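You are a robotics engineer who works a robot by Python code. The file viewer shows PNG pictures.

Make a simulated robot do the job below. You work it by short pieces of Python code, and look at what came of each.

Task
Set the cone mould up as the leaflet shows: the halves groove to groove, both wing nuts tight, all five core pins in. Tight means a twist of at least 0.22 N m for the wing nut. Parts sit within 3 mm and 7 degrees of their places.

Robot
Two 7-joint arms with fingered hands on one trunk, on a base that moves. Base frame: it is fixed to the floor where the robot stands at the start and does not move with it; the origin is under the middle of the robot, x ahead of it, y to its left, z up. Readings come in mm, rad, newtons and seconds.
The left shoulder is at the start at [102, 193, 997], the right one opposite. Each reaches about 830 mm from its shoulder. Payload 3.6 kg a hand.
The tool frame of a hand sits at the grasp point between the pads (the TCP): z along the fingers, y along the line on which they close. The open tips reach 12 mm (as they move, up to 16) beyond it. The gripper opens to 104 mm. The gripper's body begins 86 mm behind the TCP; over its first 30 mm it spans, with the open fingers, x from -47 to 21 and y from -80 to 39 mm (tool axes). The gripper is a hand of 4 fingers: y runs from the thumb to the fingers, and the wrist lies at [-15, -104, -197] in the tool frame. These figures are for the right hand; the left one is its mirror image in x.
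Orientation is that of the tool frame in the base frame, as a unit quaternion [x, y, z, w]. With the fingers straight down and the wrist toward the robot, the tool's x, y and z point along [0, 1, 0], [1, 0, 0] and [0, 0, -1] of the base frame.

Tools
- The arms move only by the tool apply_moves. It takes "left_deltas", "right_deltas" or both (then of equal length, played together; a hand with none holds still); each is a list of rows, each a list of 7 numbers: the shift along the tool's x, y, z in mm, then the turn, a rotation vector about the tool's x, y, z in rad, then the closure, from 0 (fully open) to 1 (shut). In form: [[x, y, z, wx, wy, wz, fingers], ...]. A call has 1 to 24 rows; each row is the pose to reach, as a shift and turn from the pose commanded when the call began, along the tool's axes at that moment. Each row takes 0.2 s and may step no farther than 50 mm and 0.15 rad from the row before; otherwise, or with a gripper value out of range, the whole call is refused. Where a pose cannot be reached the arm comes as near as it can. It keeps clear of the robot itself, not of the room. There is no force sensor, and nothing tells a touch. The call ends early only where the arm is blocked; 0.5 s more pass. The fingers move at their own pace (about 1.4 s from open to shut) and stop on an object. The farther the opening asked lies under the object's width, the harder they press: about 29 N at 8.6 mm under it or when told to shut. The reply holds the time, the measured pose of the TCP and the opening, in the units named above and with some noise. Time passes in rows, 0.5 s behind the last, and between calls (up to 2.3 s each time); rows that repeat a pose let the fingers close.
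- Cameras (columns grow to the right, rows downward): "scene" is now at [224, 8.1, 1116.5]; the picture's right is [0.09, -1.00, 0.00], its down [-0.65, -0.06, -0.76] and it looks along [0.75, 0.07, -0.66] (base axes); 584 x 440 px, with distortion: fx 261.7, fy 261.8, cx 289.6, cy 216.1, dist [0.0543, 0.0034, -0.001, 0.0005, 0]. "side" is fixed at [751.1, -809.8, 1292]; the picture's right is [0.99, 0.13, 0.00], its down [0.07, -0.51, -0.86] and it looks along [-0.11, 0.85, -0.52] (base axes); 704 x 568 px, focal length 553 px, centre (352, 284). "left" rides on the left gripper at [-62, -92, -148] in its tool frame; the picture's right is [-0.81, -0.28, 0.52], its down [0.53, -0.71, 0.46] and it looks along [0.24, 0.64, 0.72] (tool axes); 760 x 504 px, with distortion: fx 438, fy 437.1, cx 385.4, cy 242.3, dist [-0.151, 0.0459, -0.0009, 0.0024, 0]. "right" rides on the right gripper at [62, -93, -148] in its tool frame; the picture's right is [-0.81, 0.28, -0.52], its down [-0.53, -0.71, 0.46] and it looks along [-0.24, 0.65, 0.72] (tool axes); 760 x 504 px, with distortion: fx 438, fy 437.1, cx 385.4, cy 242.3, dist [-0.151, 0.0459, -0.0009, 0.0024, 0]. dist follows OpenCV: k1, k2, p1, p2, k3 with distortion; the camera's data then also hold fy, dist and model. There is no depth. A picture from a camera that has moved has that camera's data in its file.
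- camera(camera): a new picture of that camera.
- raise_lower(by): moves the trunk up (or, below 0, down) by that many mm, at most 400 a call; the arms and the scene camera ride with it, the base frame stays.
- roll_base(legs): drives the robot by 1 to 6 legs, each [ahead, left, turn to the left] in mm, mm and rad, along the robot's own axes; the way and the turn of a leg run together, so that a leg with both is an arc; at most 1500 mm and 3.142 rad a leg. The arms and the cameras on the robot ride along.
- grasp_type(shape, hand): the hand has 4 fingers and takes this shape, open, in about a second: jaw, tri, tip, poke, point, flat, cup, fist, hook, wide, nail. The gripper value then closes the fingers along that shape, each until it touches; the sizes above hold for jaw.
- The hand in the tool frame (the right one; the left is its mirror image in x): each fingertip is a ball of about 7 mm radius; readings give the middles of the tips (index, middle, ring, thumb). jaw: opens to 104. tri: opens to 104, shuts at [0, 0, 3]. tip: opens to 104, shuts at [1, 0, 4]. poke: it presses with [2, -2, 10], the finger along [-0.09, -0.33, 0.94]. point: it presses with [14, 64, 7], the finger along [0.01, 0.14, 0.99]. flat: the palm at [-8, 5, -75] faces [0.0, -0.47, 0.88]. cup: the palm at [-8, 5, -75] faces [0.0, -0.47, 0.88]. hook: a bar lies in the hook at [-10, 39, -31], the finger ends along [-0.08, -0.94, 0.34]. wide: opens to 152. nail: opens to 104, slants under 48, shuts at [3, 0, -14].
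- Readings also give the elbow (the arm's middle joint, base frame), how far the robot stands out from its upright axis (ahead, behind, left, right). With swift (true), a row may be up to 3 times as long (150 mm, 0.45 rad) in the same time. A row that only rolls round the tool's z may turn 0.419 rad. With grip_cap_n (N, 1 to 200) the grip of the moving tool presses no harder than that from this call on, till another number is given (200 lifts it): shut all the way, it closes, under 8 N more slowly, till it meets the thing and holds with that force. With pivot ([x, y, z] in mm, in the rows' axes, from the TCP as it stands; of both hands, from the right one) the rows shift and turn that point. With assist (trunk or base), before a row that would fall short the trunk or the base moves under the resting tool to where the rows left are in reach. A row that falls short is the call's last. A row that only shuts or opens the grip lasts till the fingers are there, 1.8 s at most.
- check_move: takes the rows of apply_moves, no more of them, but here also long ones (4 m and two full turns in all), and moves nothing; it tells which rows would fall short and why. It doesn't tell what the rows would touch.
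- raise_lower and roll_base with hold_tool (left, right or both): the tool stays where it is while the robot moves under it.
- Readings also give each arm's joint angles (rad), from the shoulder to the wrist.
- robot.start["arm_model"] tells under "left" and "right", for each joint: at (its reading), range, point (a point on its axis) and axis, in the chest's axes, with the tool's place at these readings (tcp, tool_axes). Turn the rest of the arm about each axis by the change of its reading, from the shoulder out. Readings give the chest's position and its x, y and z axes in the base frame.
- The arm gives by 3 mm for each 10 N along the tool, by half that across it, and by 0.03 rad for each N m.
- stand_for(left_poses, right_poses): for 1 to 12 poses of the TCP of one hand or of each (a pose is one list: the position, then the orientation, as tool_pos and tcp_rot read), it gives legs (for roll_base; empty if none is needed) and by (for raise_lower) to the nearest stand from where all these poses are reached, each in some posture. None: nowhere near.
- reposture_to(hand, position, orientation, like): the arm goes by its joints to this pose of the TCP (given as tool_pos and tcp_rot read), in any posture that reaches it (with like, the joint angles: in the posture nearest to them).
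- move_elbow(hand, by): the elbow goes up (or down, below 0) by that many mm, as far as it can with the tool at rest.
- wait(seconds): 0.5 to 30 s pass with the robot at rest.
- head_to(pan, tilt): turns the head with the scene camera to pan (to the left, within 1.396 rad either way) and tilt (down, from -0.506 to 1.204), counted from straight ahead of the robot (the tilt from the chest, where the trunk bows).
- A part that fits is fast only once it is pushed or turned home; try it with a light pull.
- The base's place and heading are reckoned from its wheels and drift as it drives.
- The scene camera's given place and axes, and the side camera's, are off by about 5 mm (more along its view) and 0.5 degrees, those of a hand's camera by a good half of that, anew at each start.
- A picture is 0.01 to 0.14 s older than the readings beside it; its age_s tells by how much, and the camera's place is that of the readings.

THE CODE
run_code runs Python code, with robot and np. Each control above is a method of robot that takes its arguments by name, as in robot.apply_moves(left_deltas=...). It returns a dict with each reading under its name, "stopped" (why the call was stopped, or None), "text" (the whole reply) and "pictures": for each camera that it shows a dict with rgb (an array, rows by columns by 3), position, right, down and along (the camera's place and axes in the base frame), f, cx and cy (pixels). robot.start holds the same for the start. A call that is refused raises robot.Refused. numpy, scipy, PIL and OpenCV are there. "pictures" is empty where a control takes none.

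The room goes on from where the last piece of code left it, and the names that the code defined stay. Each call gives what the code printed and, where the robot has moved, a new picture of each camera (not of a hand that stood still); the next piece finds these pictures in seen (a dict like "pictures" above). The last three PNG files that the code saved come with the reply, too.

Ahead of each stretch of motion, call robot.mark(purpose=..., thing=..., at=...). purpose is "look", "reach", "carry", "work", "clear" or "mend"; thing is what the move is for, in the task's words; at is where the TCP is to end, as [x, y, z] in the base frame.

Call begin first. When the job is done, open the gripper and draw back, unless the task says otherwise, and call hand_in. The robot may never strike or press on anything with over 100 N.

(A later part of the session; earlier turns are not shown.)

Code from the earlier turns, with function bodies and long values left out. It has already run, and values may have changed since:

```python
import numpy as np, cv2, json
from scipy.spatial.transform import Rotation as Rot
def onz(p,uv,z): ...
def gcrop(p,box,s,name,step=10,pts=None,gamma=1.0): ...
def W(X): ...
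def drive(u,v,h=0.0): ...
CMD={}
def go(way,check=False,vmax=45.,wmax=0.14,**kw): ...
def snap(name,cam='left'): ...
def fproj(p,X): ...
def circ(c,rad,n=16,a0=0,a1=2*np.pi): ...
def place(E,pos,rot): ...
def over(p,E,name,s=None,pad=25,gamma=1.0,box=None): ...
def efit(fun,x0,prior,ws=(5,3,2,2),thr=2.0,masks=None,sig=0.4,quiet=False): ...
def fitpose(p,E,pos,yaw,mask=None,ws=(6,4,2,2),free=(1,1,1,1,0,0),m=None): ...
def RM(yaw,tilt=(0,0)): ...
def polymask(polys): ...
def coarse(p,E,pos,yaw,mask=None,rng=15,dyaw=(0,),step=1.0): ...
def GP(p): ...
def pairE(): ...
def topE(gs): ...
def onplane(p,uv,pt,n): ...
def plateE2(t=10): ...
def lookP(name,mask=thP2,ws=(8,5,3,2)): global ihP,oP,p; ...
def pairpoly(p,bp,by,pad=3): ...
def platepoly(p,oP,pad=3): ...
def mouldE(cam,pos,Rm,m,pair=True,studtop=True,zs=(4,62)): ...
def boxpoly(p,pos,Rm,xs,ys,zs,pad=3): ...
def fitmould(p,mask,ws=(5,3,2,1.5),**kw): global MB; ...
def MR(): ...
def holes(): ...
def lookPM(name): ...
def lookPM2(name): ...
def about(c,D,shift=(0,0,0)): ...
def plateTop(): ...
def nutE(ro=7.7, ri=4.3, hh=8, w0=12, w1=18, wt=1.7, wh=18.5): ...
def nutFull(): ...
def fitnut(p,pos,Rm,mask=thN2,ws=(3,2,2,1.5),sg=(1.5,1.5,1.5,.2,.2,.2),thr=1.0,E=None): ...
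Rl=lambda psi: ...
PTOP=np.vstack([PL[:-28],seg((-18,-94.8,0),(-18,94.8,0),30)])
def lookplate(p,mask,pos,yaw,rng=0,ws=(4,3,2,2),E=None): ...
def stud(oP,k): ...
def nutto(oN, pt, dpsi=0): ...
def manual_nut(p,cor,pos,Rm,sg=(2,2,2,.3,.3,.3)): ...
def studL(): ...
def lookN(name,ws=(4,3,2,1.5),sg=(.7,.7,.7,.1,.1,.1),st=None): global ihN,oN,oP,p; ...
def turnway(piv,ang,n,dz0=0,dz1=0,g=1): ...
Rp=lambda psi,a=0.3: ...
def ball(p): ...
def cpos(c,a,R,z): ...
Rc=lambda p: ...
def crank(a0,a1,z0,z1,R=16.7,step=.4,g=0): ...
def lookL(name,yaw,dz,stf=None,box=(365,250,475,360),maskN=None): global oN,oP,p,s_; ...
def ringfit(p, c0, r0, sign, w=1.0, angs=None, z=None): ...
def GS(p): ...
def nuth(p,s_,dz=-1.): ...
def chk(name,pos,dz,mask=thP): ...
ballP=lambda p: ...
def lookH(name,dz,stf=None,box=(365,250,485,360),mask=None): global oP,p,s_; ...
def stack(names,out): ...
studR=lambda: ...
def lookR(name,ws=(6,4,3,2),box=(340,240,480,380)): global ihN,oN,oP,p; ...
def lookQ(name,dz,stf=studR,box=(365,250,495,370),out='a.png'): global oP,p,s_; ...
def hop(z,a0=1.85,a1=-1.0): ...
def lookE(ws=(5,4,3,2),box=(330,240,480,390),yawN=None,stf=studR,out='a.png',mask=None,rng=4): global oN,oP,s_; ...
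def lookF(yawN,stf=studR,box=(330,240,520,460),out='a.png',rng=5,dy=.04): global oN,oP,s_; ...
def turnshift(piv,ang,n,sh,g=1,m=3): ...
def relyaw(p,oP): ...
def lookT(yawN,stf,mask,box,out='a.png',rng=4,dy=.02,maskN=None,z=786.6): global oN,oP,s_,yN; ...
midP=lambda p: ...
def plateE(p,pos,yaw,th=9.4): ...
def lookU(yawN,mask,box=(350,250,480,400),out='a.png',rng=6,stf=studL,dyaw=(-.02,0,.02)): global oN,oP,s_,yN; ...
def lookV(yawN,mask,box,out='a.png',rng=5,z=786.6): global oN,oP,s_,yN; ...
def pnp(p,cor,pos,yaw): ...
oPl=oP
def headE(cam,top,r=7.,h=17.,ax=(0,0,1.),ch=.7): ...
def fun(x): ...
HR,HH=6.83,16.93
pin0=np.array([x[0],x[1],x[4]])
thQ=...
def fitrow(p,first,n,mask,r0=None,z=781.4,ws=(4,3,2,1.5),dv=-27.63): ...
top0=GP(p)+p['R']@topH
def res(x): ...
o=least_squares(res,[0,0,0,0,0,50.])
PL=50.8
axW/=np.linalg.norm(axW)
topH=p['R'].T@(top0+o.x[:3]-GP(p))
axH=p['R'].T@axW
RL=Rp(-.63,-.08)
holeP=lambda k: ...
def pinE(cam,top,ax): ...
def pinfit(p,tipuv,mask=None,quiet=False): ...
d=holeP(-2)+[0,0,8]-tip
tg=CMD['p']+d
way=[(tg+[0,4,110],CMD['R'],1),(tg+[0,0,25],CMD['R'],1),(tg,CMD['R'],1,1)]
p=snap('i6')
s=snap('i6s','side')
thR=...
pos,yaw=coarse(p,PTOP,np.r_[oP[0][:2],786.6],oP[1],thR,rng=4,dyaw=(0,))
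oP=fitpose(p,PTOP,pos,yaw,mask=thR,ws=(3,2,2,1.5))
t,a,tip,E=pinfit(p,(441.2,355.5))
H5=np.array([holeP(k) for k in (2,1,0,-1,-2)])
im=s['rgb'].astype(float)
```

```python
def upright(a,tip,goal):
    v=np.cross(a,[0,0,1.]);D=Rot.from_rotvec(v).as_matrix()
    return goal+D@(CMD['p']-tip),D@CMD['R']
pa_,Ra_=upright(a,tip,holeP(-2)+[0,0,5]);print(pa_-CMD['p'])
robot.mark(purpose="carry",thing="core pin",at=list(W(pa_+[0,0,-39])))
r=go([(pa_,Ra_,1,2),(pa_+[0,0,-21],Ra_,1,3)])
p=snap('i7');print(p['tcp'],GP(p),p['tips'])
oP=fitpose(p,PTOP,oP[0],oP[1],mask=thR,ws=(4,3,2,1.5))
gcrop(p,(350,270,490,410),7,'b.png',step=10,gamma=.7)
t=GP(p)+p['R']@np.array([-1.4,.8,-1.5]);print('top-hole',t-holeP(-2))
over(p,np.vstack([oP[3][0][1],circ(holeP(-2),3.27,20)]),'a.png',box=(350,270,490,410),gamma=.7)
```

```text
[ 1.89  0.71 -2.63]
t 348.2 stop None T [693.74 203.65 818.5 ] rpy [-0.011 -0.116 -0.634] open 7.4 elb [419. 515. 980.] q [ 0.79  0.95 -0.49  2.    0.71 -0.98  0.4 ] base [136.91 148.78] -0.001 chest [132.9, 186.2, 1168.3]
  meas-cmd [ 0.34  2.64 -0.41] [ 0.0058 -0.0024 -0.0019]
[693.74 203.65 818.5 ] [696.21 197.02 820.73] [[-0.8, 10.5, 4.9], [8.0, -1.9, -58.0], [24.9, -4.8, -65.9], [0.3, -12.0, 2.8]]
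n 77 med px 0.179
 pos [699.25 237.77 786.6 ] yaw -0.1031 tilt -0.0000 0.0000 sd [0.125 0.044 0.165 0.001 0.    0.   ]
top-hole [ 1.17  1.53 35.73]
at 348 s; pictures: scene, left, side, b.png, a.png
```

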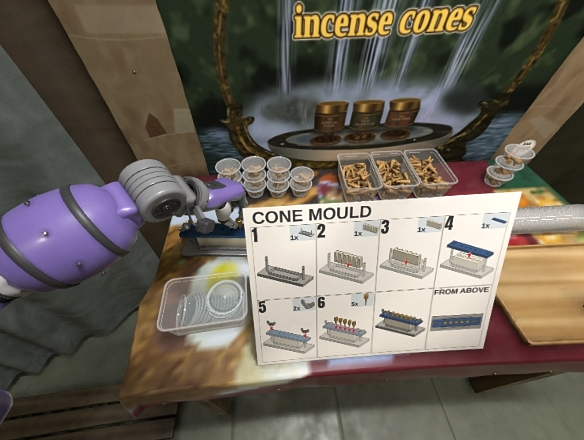

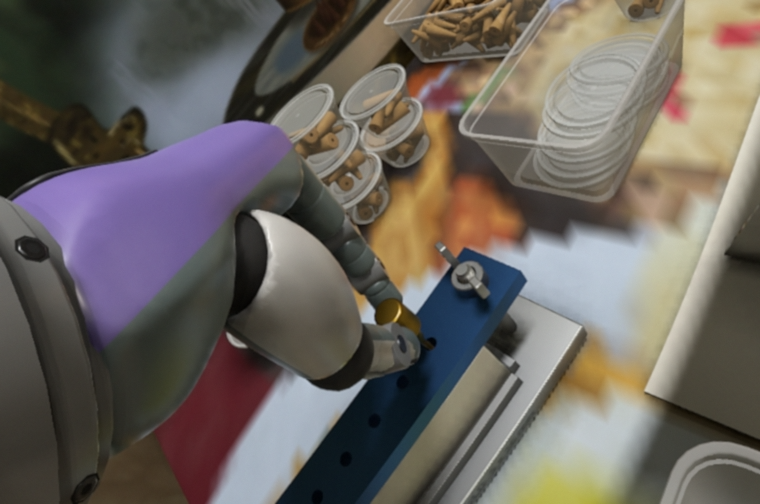

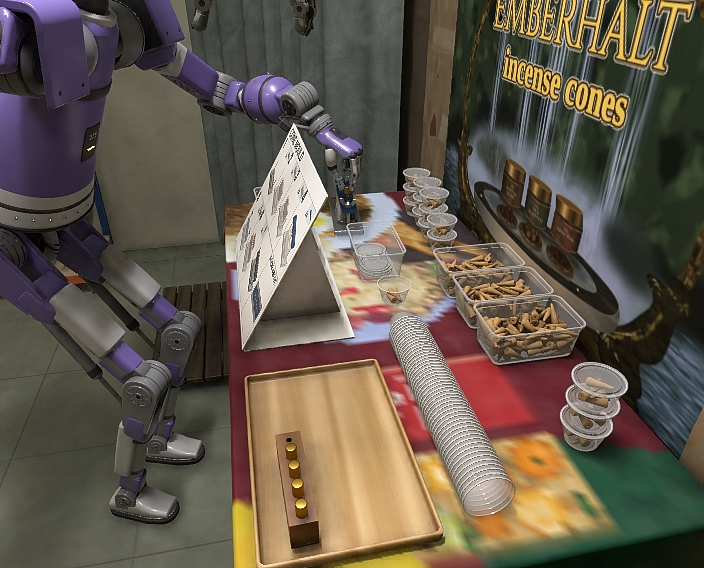

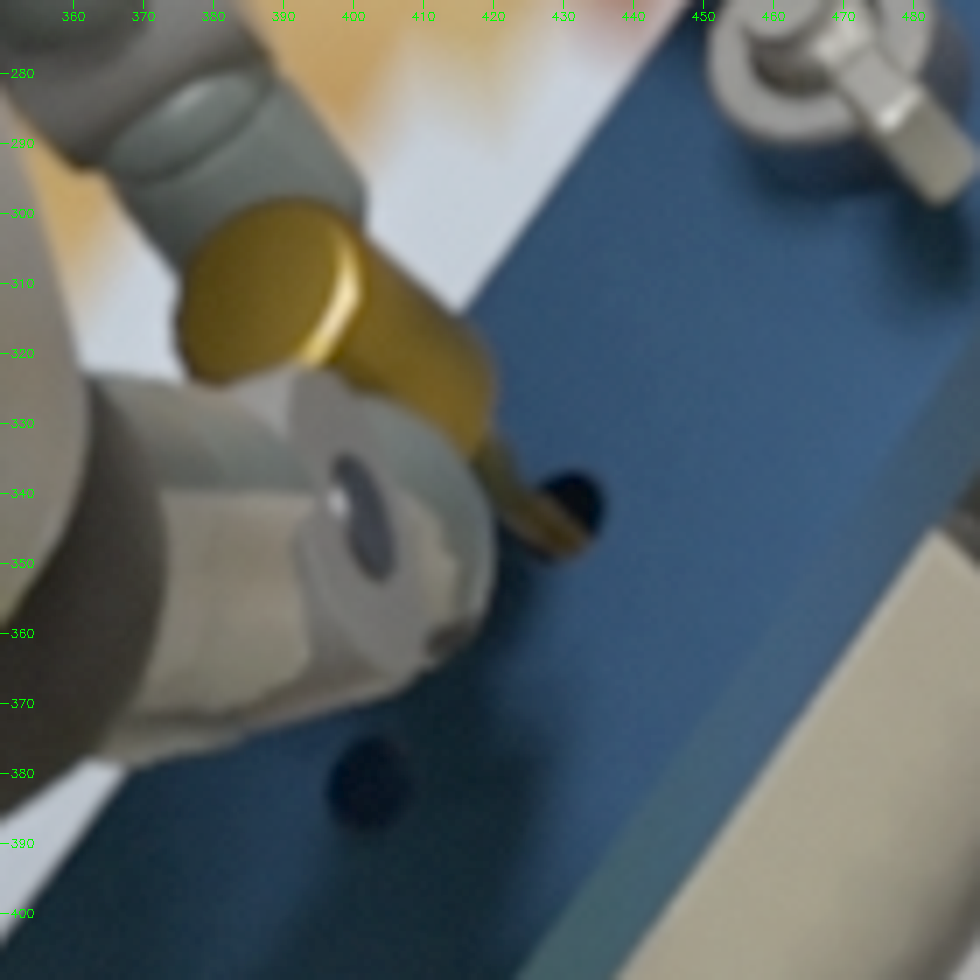

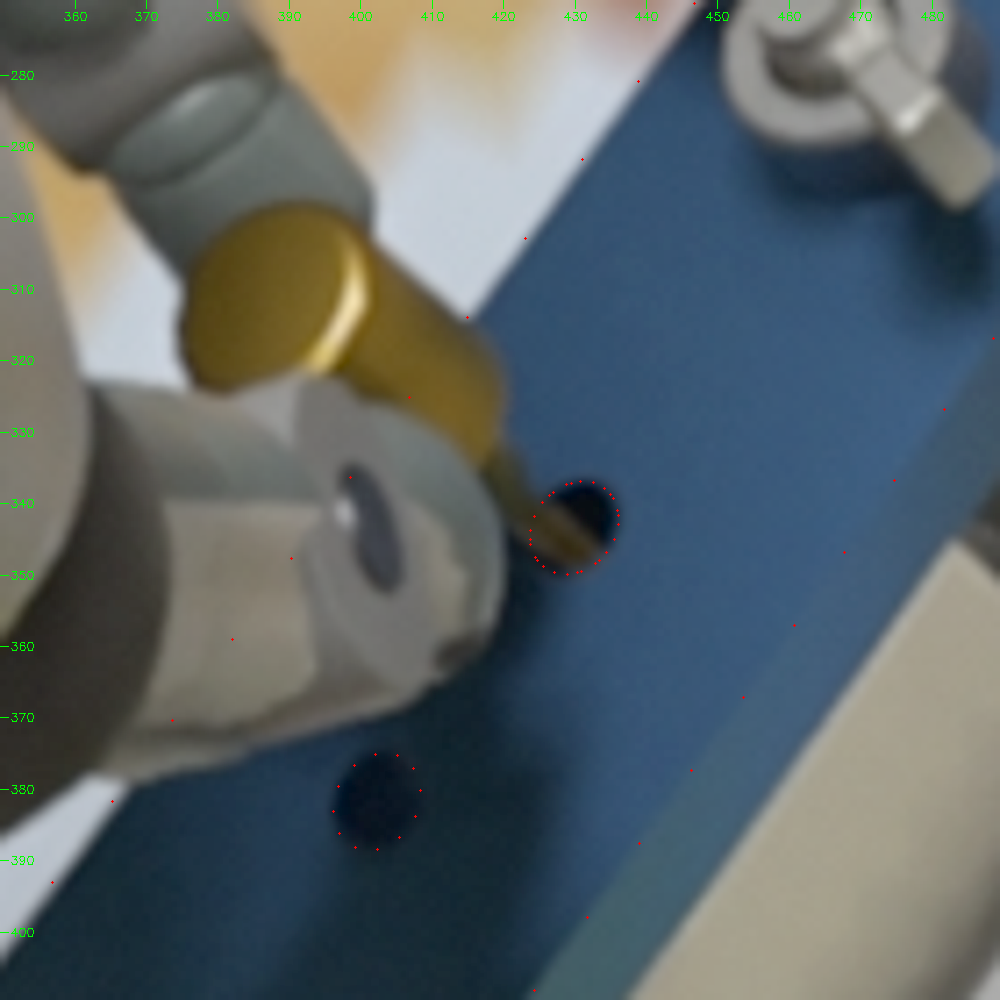

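```python
b=CMD['p']+[-.8,-1.5,0]
robot.mark(purpose="work",thing="core pin",at=list(W(b+[0,0,-21])))
r=go([(b+[0,0,-3],CMD['R'],1,1),(b+[0,0,-21],CMD['R'],1,4)])
p=snap('i8');print(p['tcp'],GP(p),p['tips'])
thS=polymask([[(0,0),(300,100),(405,290),(424,318),(424,365),(405,374),(330,400),(100,504),(0,504)],[(415,220),(495,220),(495,300),(440,295)]])
oP=fitpose(p,PTOP,oP[0],oP[1],mask=thS,ws=(4,3,2,1.5))
def headfit(p,top0,mask=thQ):
    # head standing on a hole: height and small offsets
    fun=lambda x:[(p,headE(p,top0+x[:3],HR,HH,(x[3],x[4],1)))]
    x,sd=efit(fun,np.zeros(5),lambda x:x/np.array([.25,.25,5,.01,.01]),ws=(4,3,2,1.5),masks=[mask] if mask else None,thr=1.5)
    print(' head offset',x,'sd',sd);return x,fun(x)[0][1]
xh,E=headfit(p,holeP(-2)+[0,0,HH])
t=GP(p)+p['R']@np.array([-1.4,.8,-1.5]);print('top-hole by hand',t-holeP(-2))
over(p,np.vstack([oP[3][0][1],E]),'a.png',box=(350,250,490,390),gamma=.7)
```

```text
t 349.7 stop None T [692.45 199.97 799.3 ] rpy [-0.011 -0.116 -0.634] open 8.3 elb [417. 512. 973.] q [ 0.76  0.92 -0.5   1.97  0.67 -0.94  0.4 ] base [136.91 148.78] -0.001 chest [132.8, 186.2, 1168.3]
  meas-cmd [-0.14  0.45  1.39] [ 0.0058 -0.0024 -0.0019]
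[692.45 199.97 799.3 ] [694.32 197.36 800.53] [[-1.1, 8.8, 3.0], [7.9, -2.1, -54.9], [25.1, -5.1, -61.9], [0.1, -10.3, 2.0]]
n 64 med px 0.122
 pos [698.6  240.52 786.36] yaw -0.1024 tilt 0.0000 0.0000 sd [0.178 0.075 0.211 0.001 0.    0.   ]
n 13 med px 0.285
 head offset [-0.04 -0.53 -1.09 -0.    0.01] sd [0.24 0.14 0.3  0.01 0.01]
top-hole by hand [-0.1  -0.87 15.77]
at 350 s; pictures: scene, left, side, a.png
```

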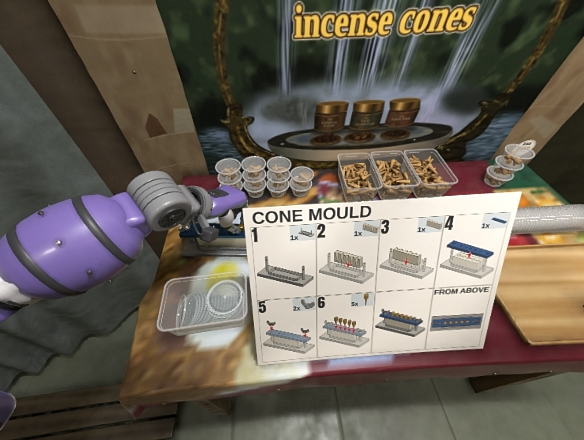

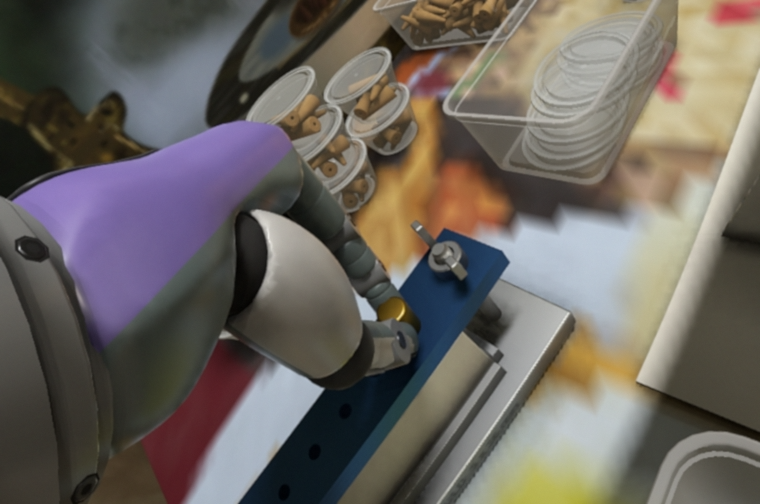

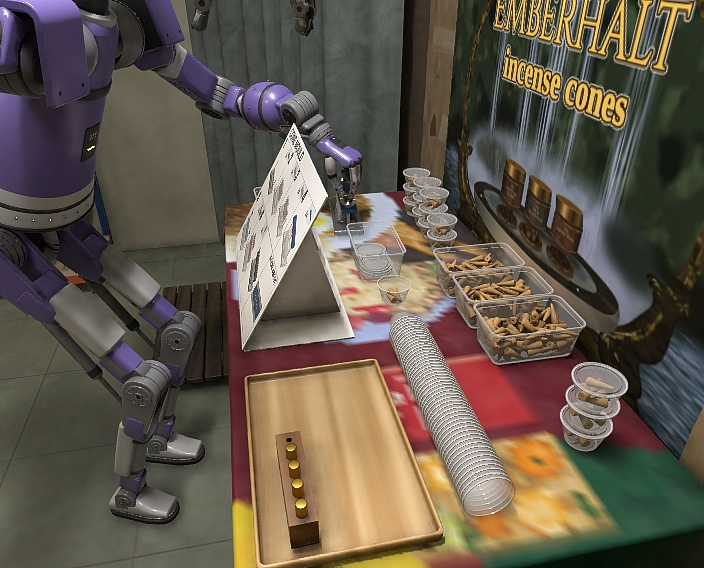

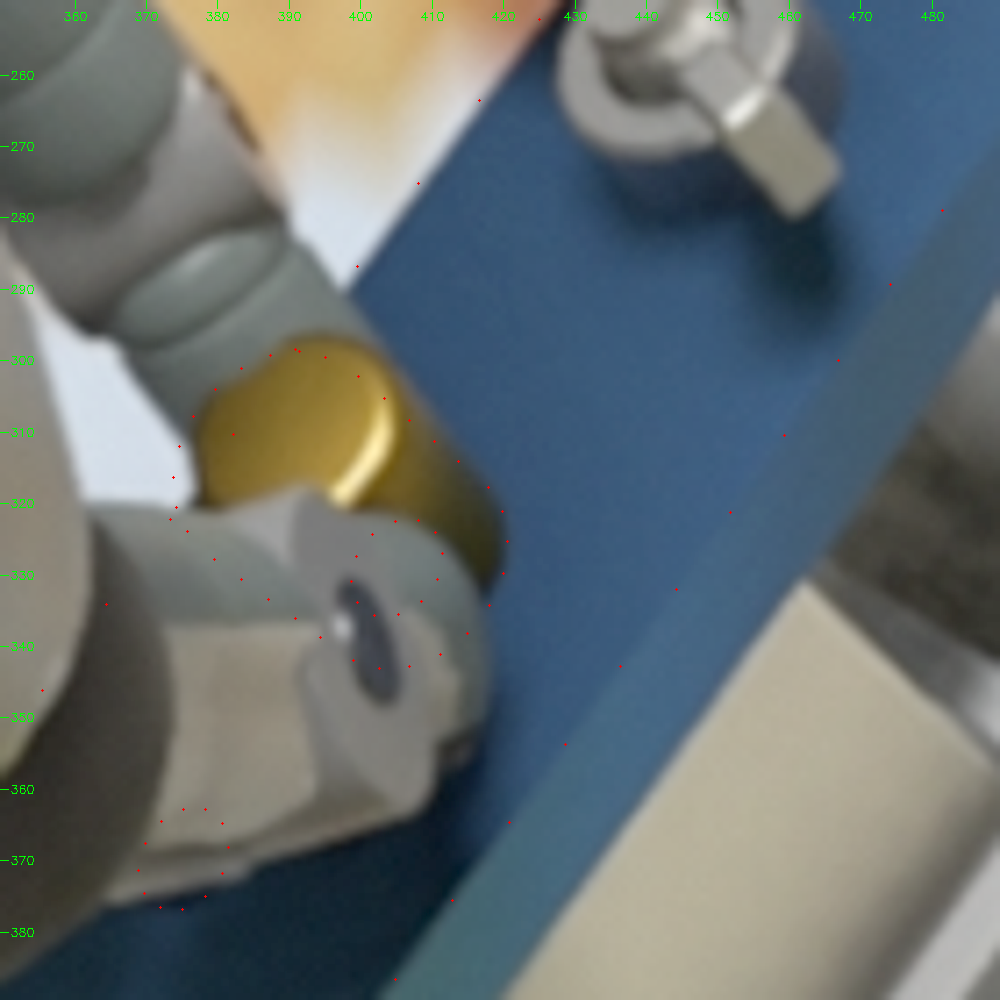

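```python
robot.mark(purpose="clear",thing="core pin",at=list(W(CMD['p']+[0,0,32])))
r=go([(CMD['p']+[0,0,1],CMD['R'],.68,1),(CMD['p']+[0,0,1.5],CMD['R'],.68,1),(CMD['p']+[0,0,32],CMD['R'],.66,2)])
p=snap('i9');print(p['tcp'],GP(p),p['tips'])
gcrop(p,(350,250,490,390),7,'b.png',step=10,gamma=.7)
s=snap('i9s','side');gcrop(s,(320,160,370,220),14,'c.png',step=10,gamma=.7)
```

```text
t 351.1 stop None T [693.28 199.9  829.3 ] rpy [-0.014 -0.117 -0.634] open 33.3 elb [421. 518. 980.] q [ 0.81  0.95 -0.48  2.03  0.72 -1.02  0.41] base [136.88 148.68] -0.001 chest [132.8, 186.2, 1168.3]
  meas-cmd [ 0.68  0.38 -0.61] [ 0.0033 -0.001  -0.0021]
[693.28 199.9  829.3 ] [694.24 196.97 832.61] [[-0.2, 23.9, 3.4], [9.1, -3.8, -49.3], [24.3, -6.9, -55.8], [0.2, -24.7, 3.1]]
at 351 s; pictures: scene, left, side, b.png, c.png
```

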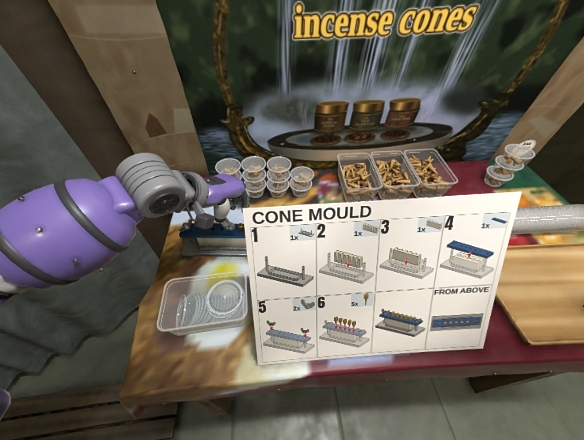

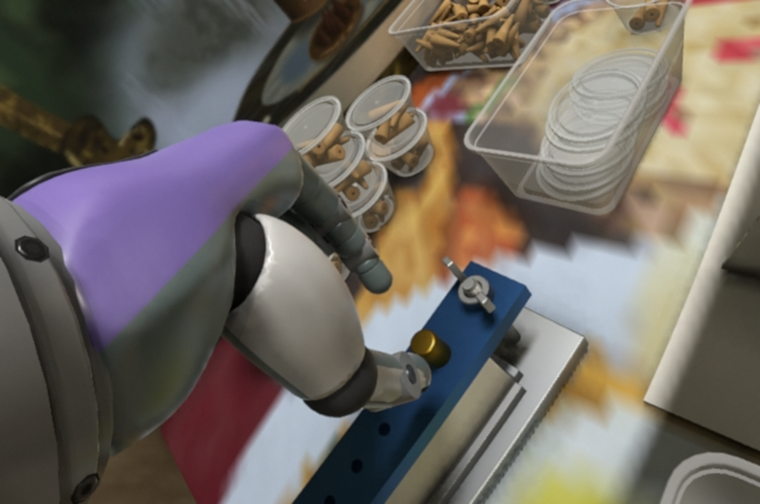

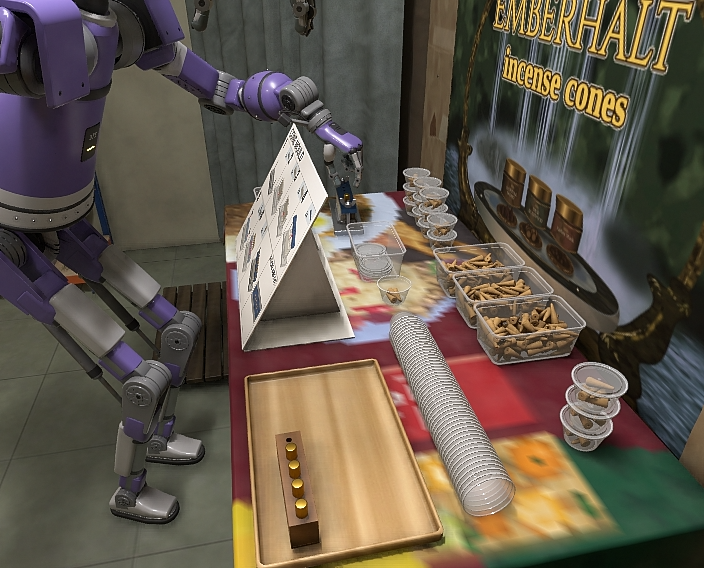

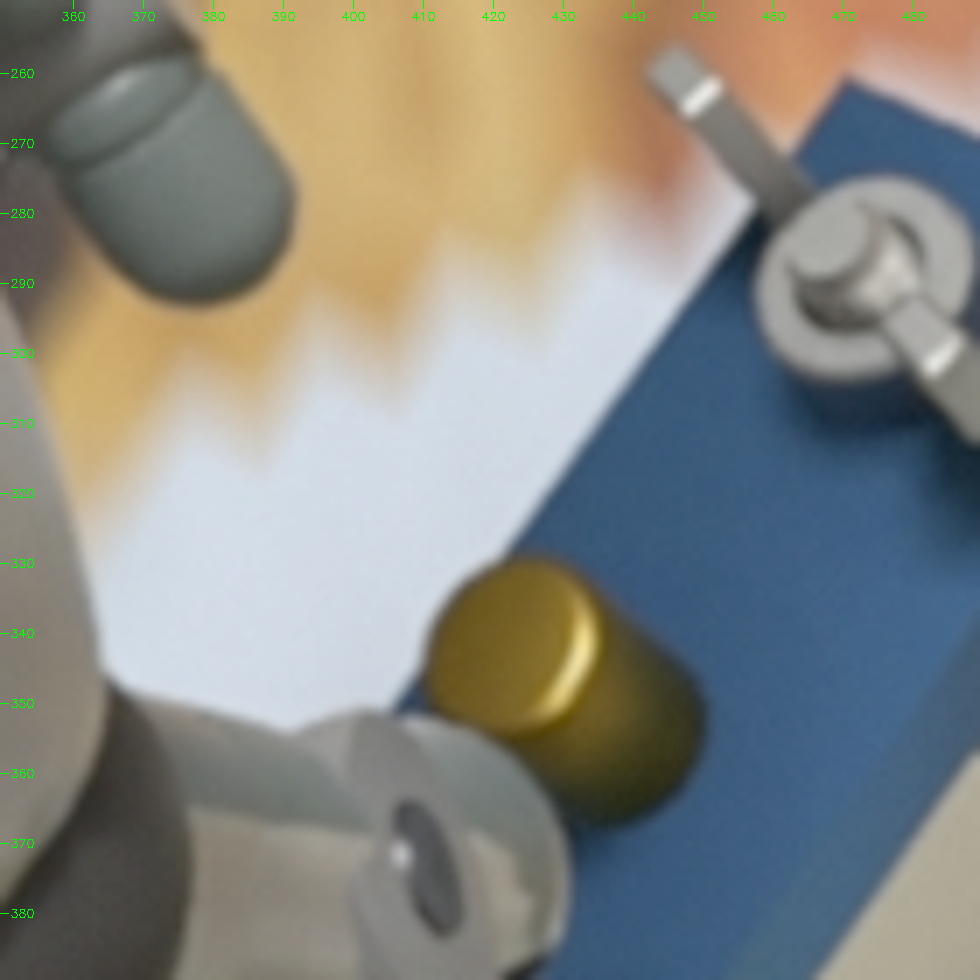

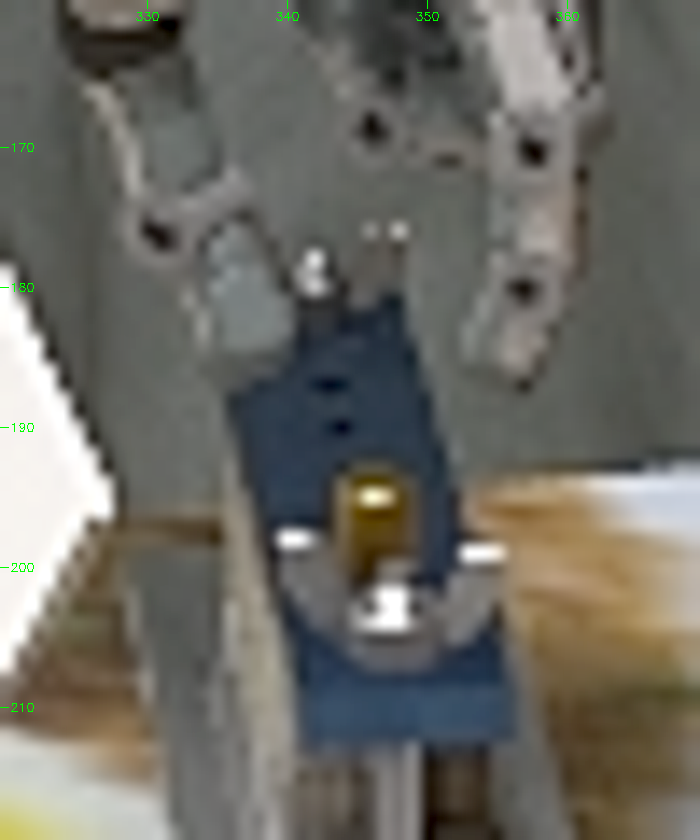

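```python
thO=polymask([[(0,0),(300,100),(395,275),(385,296),(362,300),(366,345),(405,349),(420,353),(432,366),(434,385),(422,404),(330,425),(100,504),(0,504)]])
def mk(*ms):
    return lambda uv:np.all([m(uv) for m in ms],0)
def away(cam,pts,rad):
    c=fproj(cam,np.array(pts));return lambda uv:np.min(np.linalg.norm(uv[:,None]-c[None],axis=2),1)>rad
m=mk(thO,away(p,[holeP(-2)+[0,0,9]],24),away(p,[studR()],33))
oP=fitpose(p,PTOP,oP[0],oP[1],mask=m,ws=(4,3,2,1.5))
xh,E=headfit(p,holeP(-2)+[0,0,HH],thO)
over(p,np.vstack([oP[3][0][1],E]),'a.png',box=(380,280,490,390),gamma=.7)
```

```text
n 59 med px 0.137
 pos [698.39 240.62 787.45] yaw -0.1063 tilt -0.0000 0.0000 sd [0.14  0.057 0.199 0.001 0.    0.   ]
n 21 med px 0.138
 head offset [ 0.08 -0.05 -0.33 -0.    0.  ] sd [0.23 0.1  0.34 0.01 0.01]
at 351 s; pictures: a.png
```

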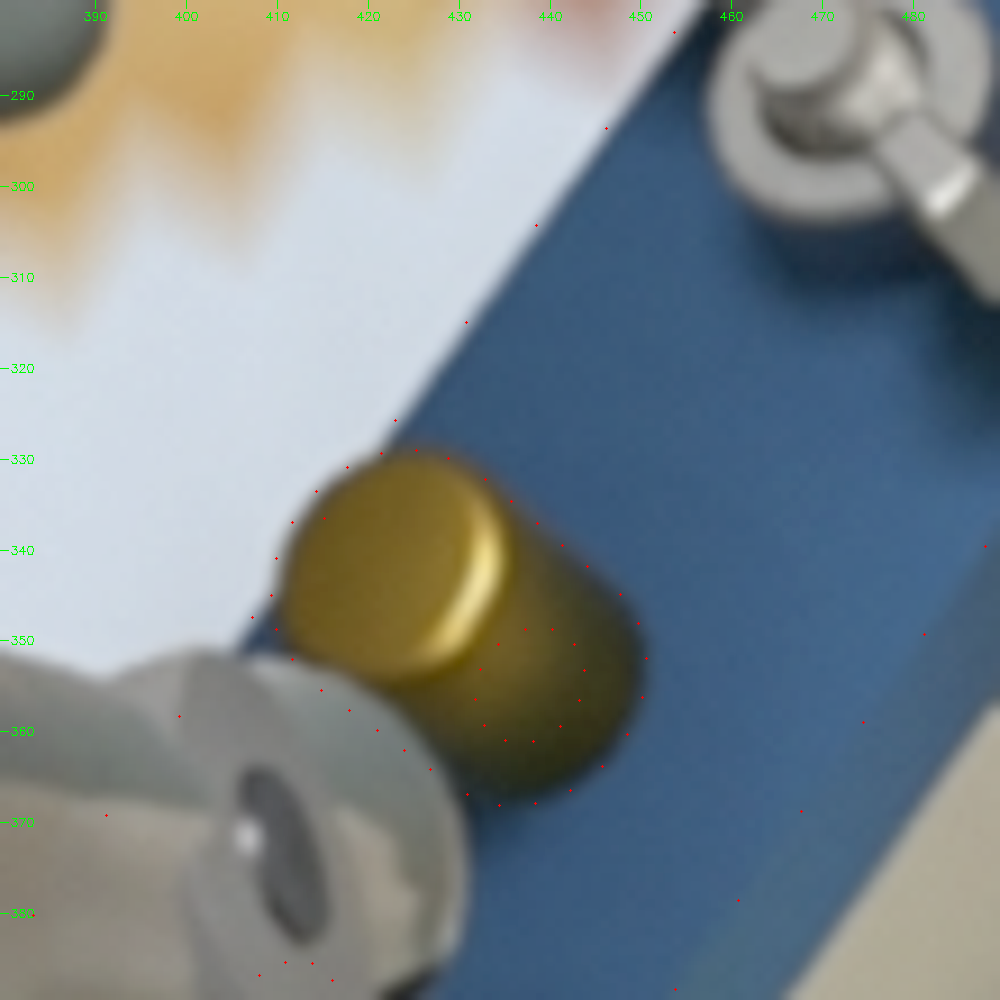

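```python
RK=Rp(-.62,-.10);oPl=oP
rowref=pin0.copy()   # place of rack seat 0 (top of head)
def totray(k,stand=(-10,-440)):
    global p,rowref
    robot.mark(purpose="reach",thing="core pin",at=list(W(rowref+[0,-27.63*k,-4])))
    way=[(np.r_[CMD['p'][:2]+[0,4],max(940.,CMD['p'][2]+40)],RK,.66),(np.array([672,205,1048.]),RK,.66)]
    go(way);drive(*stand)
    p=snap('j%d_0'%k);n=5-k
    f0=rowref+[0,-27.63*k,0]
    E=np.vstack([headE(p,f0+[0,-27.63*i,0],HR,HH) for i in range(n)])
    # brass tops by colour, for a start
    im=p['rgb'].astype(float);best=None
    g=(im[...,0]+im[...,1])/2-im[...,2];g=g/(im.sum(2)/3+20);g=cv2.GaussianBlur(g,(0,0),2.5)
    for du in np.arange(-12,12.1,1):
        for dv in np.arange(-12,12.1,1):
            uv=fproj(p,np.array([f0+[du,dv-27.63*i,-6] for i in range(n)])).round().astype(int)
            sc=g[np.clip(uv[:,1],0,503),np.clip(uv[:,0],0,759)].sum()
            if best is None or sc>best[0]: best=(sc,du,dv)
    print(best)
    top,xx,E=fitrow(p,f0+[best[1],best[2],0],n,None,ws=(3,2,1.5))
    print('pin',top,xx);over(p,E,'c.png',pad=25,s=5)
    return top
top=totray(1)
```

```text
t 352.9 stop None T [ 672.54  205.44 1047.1 ] rpy [ 0.002 -0.097 -0.622] open 36.7 elb [ 492.  497. 1057.] q [ 1.33  0.99 -0.37  2.2   1.11 -1.61  0.52] base [136.91 148.78] -0.001 chest [132.8, 186.3, 1168.3]
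  meas-cmd [ 0.54  0.44 -0.9 ] [ 0.0039  0.0012 -0.0013]
t 359.0 stop None T [ 526.57 -390.87 1048.5 ] rpy [ 0.002 -0.097 -0.619] open 36.7 elb [ 347.  -96. 1060.] q [ 1.33  0.99 -0.37  2.2   1.11 -1.61  0.52] base [ -11.88 -445.6 ] 0.006 chest [192.1, -424.1, 1169.5]
(np.float64(3.2223180509399647), np.float64(-2.0), np.float64(6.0))
n 97 med px 0.636
pin [ 470.62 -534.1   780.93] [ 470.8  -533.75    0.53  780.93   -0.18   -0.35]
at 359 s; pictures: scene, right, left, side, c.png
```

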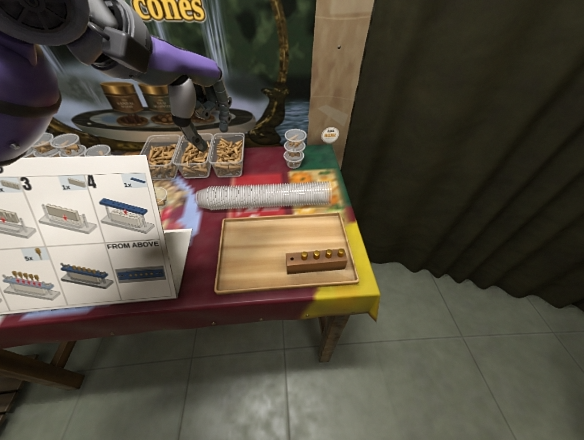

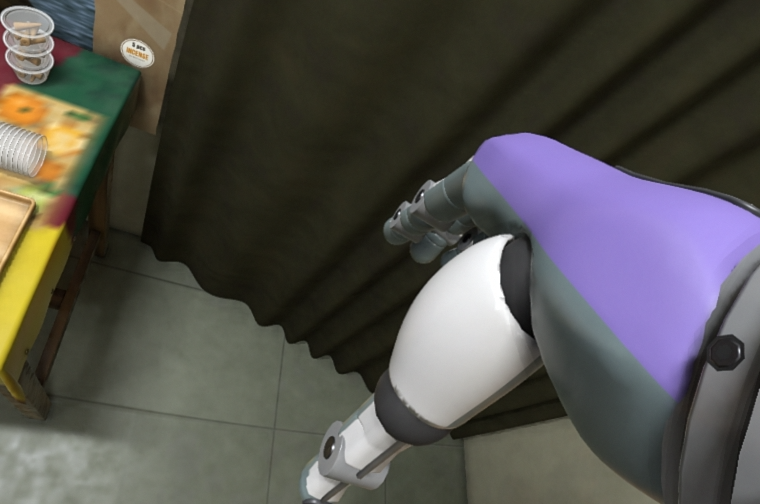

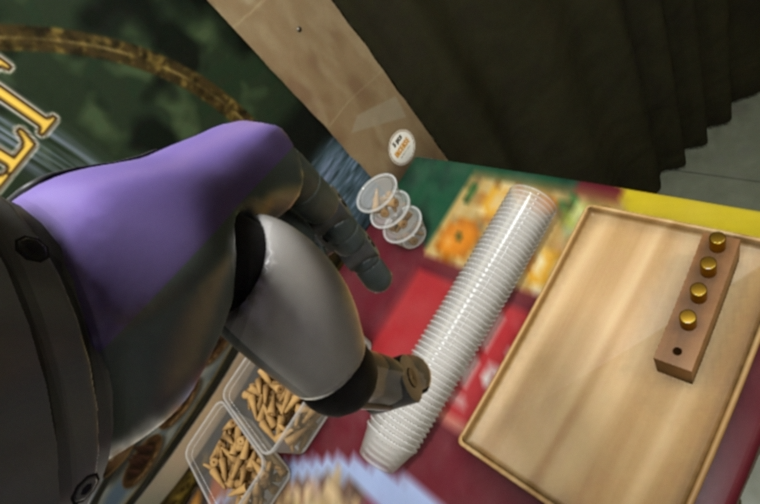

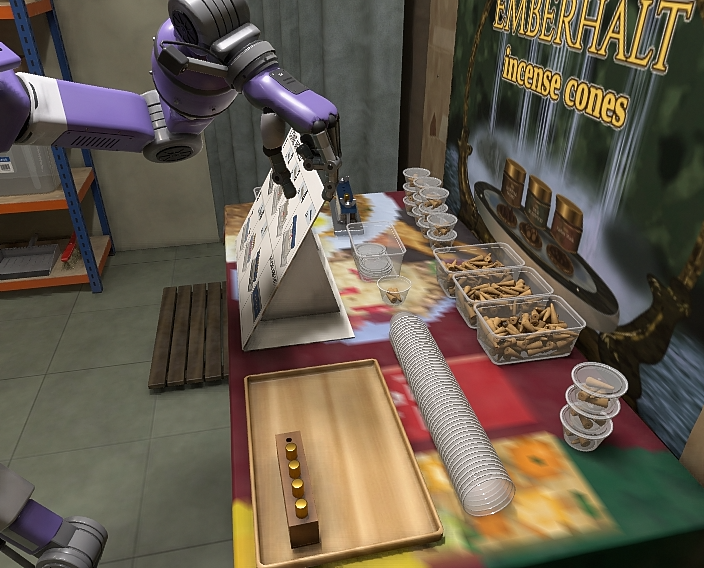

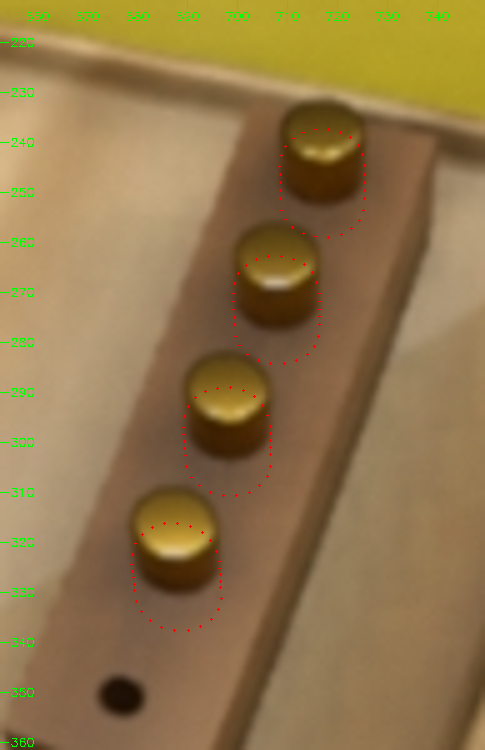

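```python
def findrow(p,f0,n,mask=None,rng=12):
    E=np.vstack([headE(p,f0+[0,-27.63*i,0],HR,HH) for i in range(n)]);E[:,:3]-=f0
    pos,yaw=coarse(p,E,f0,0.,mask or (lambda uv:np.ones(len(uv),bool)),rng=rng,dyaw=(0,))
    return fitrow(p,pos,n,mask,ws=(3,2,1.5))
top,xx,E=findrow(p,rowref+[0,-27.63,0],4);print(top,onz(p,(687.3,315.8),781.4))
assert np.linalg.norm(top-onz(p,(687.3,315.8),781.4))<3
def approach(k,top):
    global p
    tg=top+[0,2,24]
    way=[(np.array([490,top[1]+40,900.]),RK,.66),(tg+[0,0,25],RK,.66),(tg,RK,.66,1)]
    robot.mark(purpose="reach",thing="core pin",at=list(W(top+[0,0,-4])))
    r=go(way)
    p=snap('j%d_1'%k)
    top,xx,E=findrow(p,top,5-k,thO,rng=4);print('pin',top,xx)
    over(p,E,'c.png',pad=25,s=4)
    return top
top=approach(1,top)
```

```text
coarse (np.float64(1514.4159526576996), np.float64(1.0), np.float64(0.0), 0)
n 112 med px 0.189
[ 473.18 -540.4   781.27] [ 472.79 -540.25  781.4 ]
t 361.0 stop None T [ 473.32 -539.11  803.8 ] rpy [ 0.002 -0.097 -0.619] open 36.7 elb [ 302. -187.  925.] q [ 0.97  0.59 -0.85  2.08  0.28 -1.31  0.73] base [ -11.88 -445.6 ] 0.006 chest [192.1, -423.8, 1169.5]
  meas-cmd [ 0.14 -0.71 -1.47] [0.0038 0.0012 0.0015]
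coarse (np.float64(1215.323675830286), np.float64(1.0), np.float64(1.0), 0)
n 107 med px 0.157
pin [ 473.73 -539.88  781.57] [ 473.78 -539.83    0.42  781.57   -0.05   -0.05]
at 361 s; pictures: scene, left, side, c.png
```

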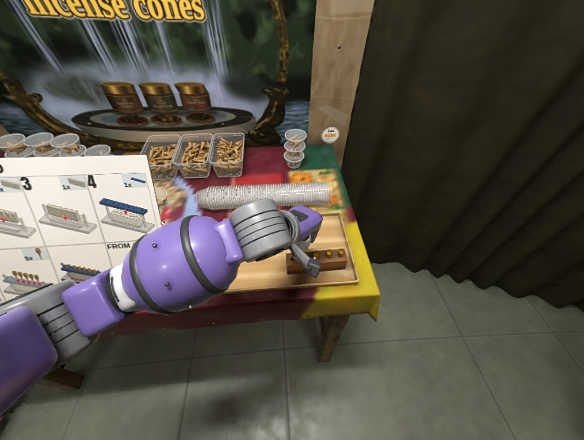

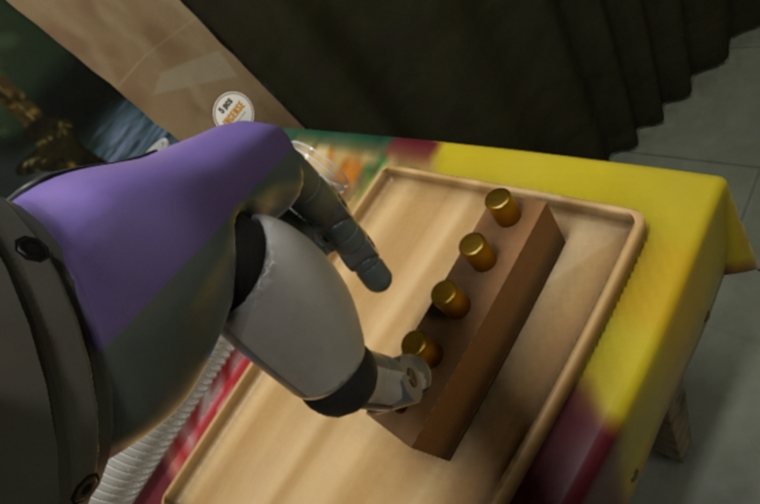

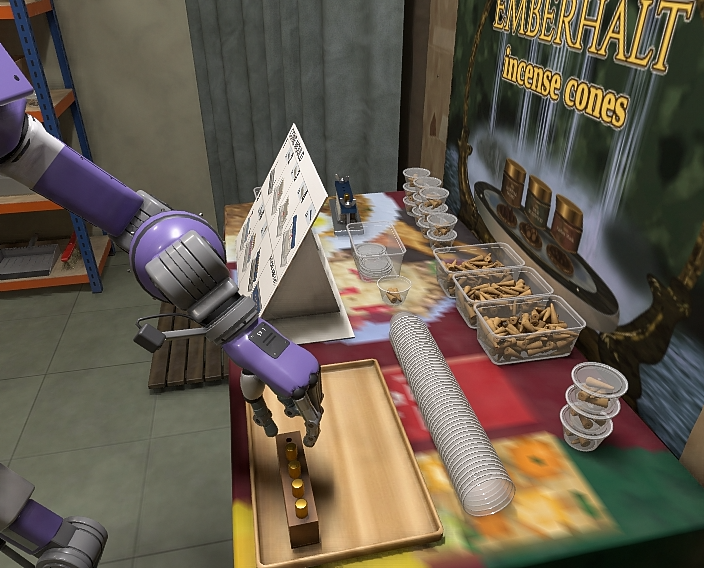

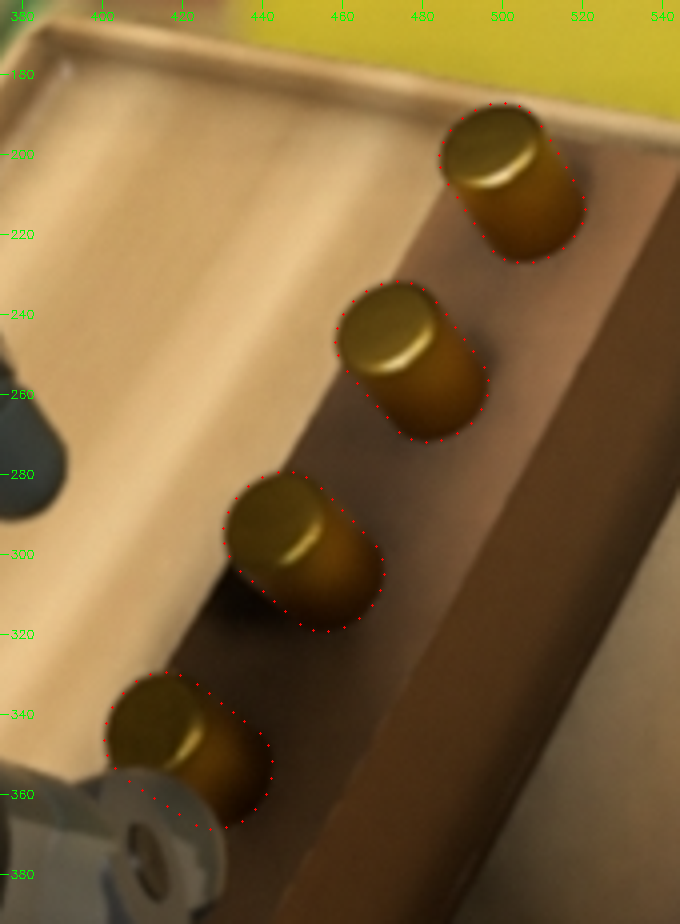

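```python
def pick(k,top):
    global p,topH,axH
    d=top-(GP(p)+p['R']@np.array([-.9,.2,-3.6]));tg=CMD['p']+d;print('d',d)
    assert np.linalg.norm(d[:2])<6
    robot.mark(purpose="reach",thing="core pin",at=list(W(tg)))
    r=go([(tg+[0,0,16],RK,.66,1),(tg,RK,.66,2),(tg,RK,1,1),(tg,RK,1,2)],grip_cap_n=8)
    p=snap('j%d_2'%k);print(p['tips'][0],p['tips'][3])
    t,xx,E=fitrow(p,top,5-k,thQ);topH=p['R'].T@(t-GP(p));axH=p['R'].T@[0,0,1.];print('top in hand',topH,t)
    over(p,E,'a.png',box=(350,230,480,360),gamma=.7,s=6)
    assert 5<r['left_opening']<15 and abs(topH[0]+1)<2.5 and -6.5<topH[2]<-1
    robot.mark(purpose="carry",thing="core pin",at=list(W(oPl[0]+[0,22*(k-2),13])))
    way=[(tg+[0,0,8],RK,1,1),(tg+[0,0,46],RK,1,2),(np.array([490,tg[1]+45,920.]),RK,1),(np.array([540,-385,1068.]),RK,1)]
    r=go(way)
    p=snap('j%d_3'%k);print(p['tips'][0],p['tips'][3])
    gcrop(p,(360,280,470,390),8,'b.png',step=10,gamma=.7)
pick(1,top)
```

```text
d [  0.73   3.17 -28.54]
t 367.5 stop None T [ 474.01 -535.    776.  ] rpy [-0.001 -0.094 -0.616] open 14.3 elb [ 296. -179.  921.] q [ 0.94  0.61 -0.88  2.03  0.25 -1.22  0.75] base [ -11.92 -445.69] 0.006 chest [192.2, -424.0, 1169.0]
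  meas-cmd [ 0.09  0.23 -0.72] [0.0024 0.0051 0.0042]
[-2.1, 9.0, 4.4] [-1.0, -21.8, 3.4]
n 98 med px 0.146
top in hand [ 0.62 -0.18 -3.67] [ 473.58 -537.9   780.79]
t 371.3 stop None T [ 539.03 -384.32 1065.8 ] rpy [-0.    -0.097 -0.619] open 0.0 elb [ 353. -102. 1062.] q [ 1.39  0.96 -0.35  2.13  1.14 -1.65  0.47] base [ -11.88 -445.6 ] 0.006 chest [191.5, -425.1, 1170.4]
  meas-cmd [-0.97  0.68 -2.2 ] [0.0013 0.0025 0.0014]
[-2.4, 1.6, 2.6] [1.3, -8.6, 3.1]
at 371 s; pictures: scene, left, side, a.png, b.png
```

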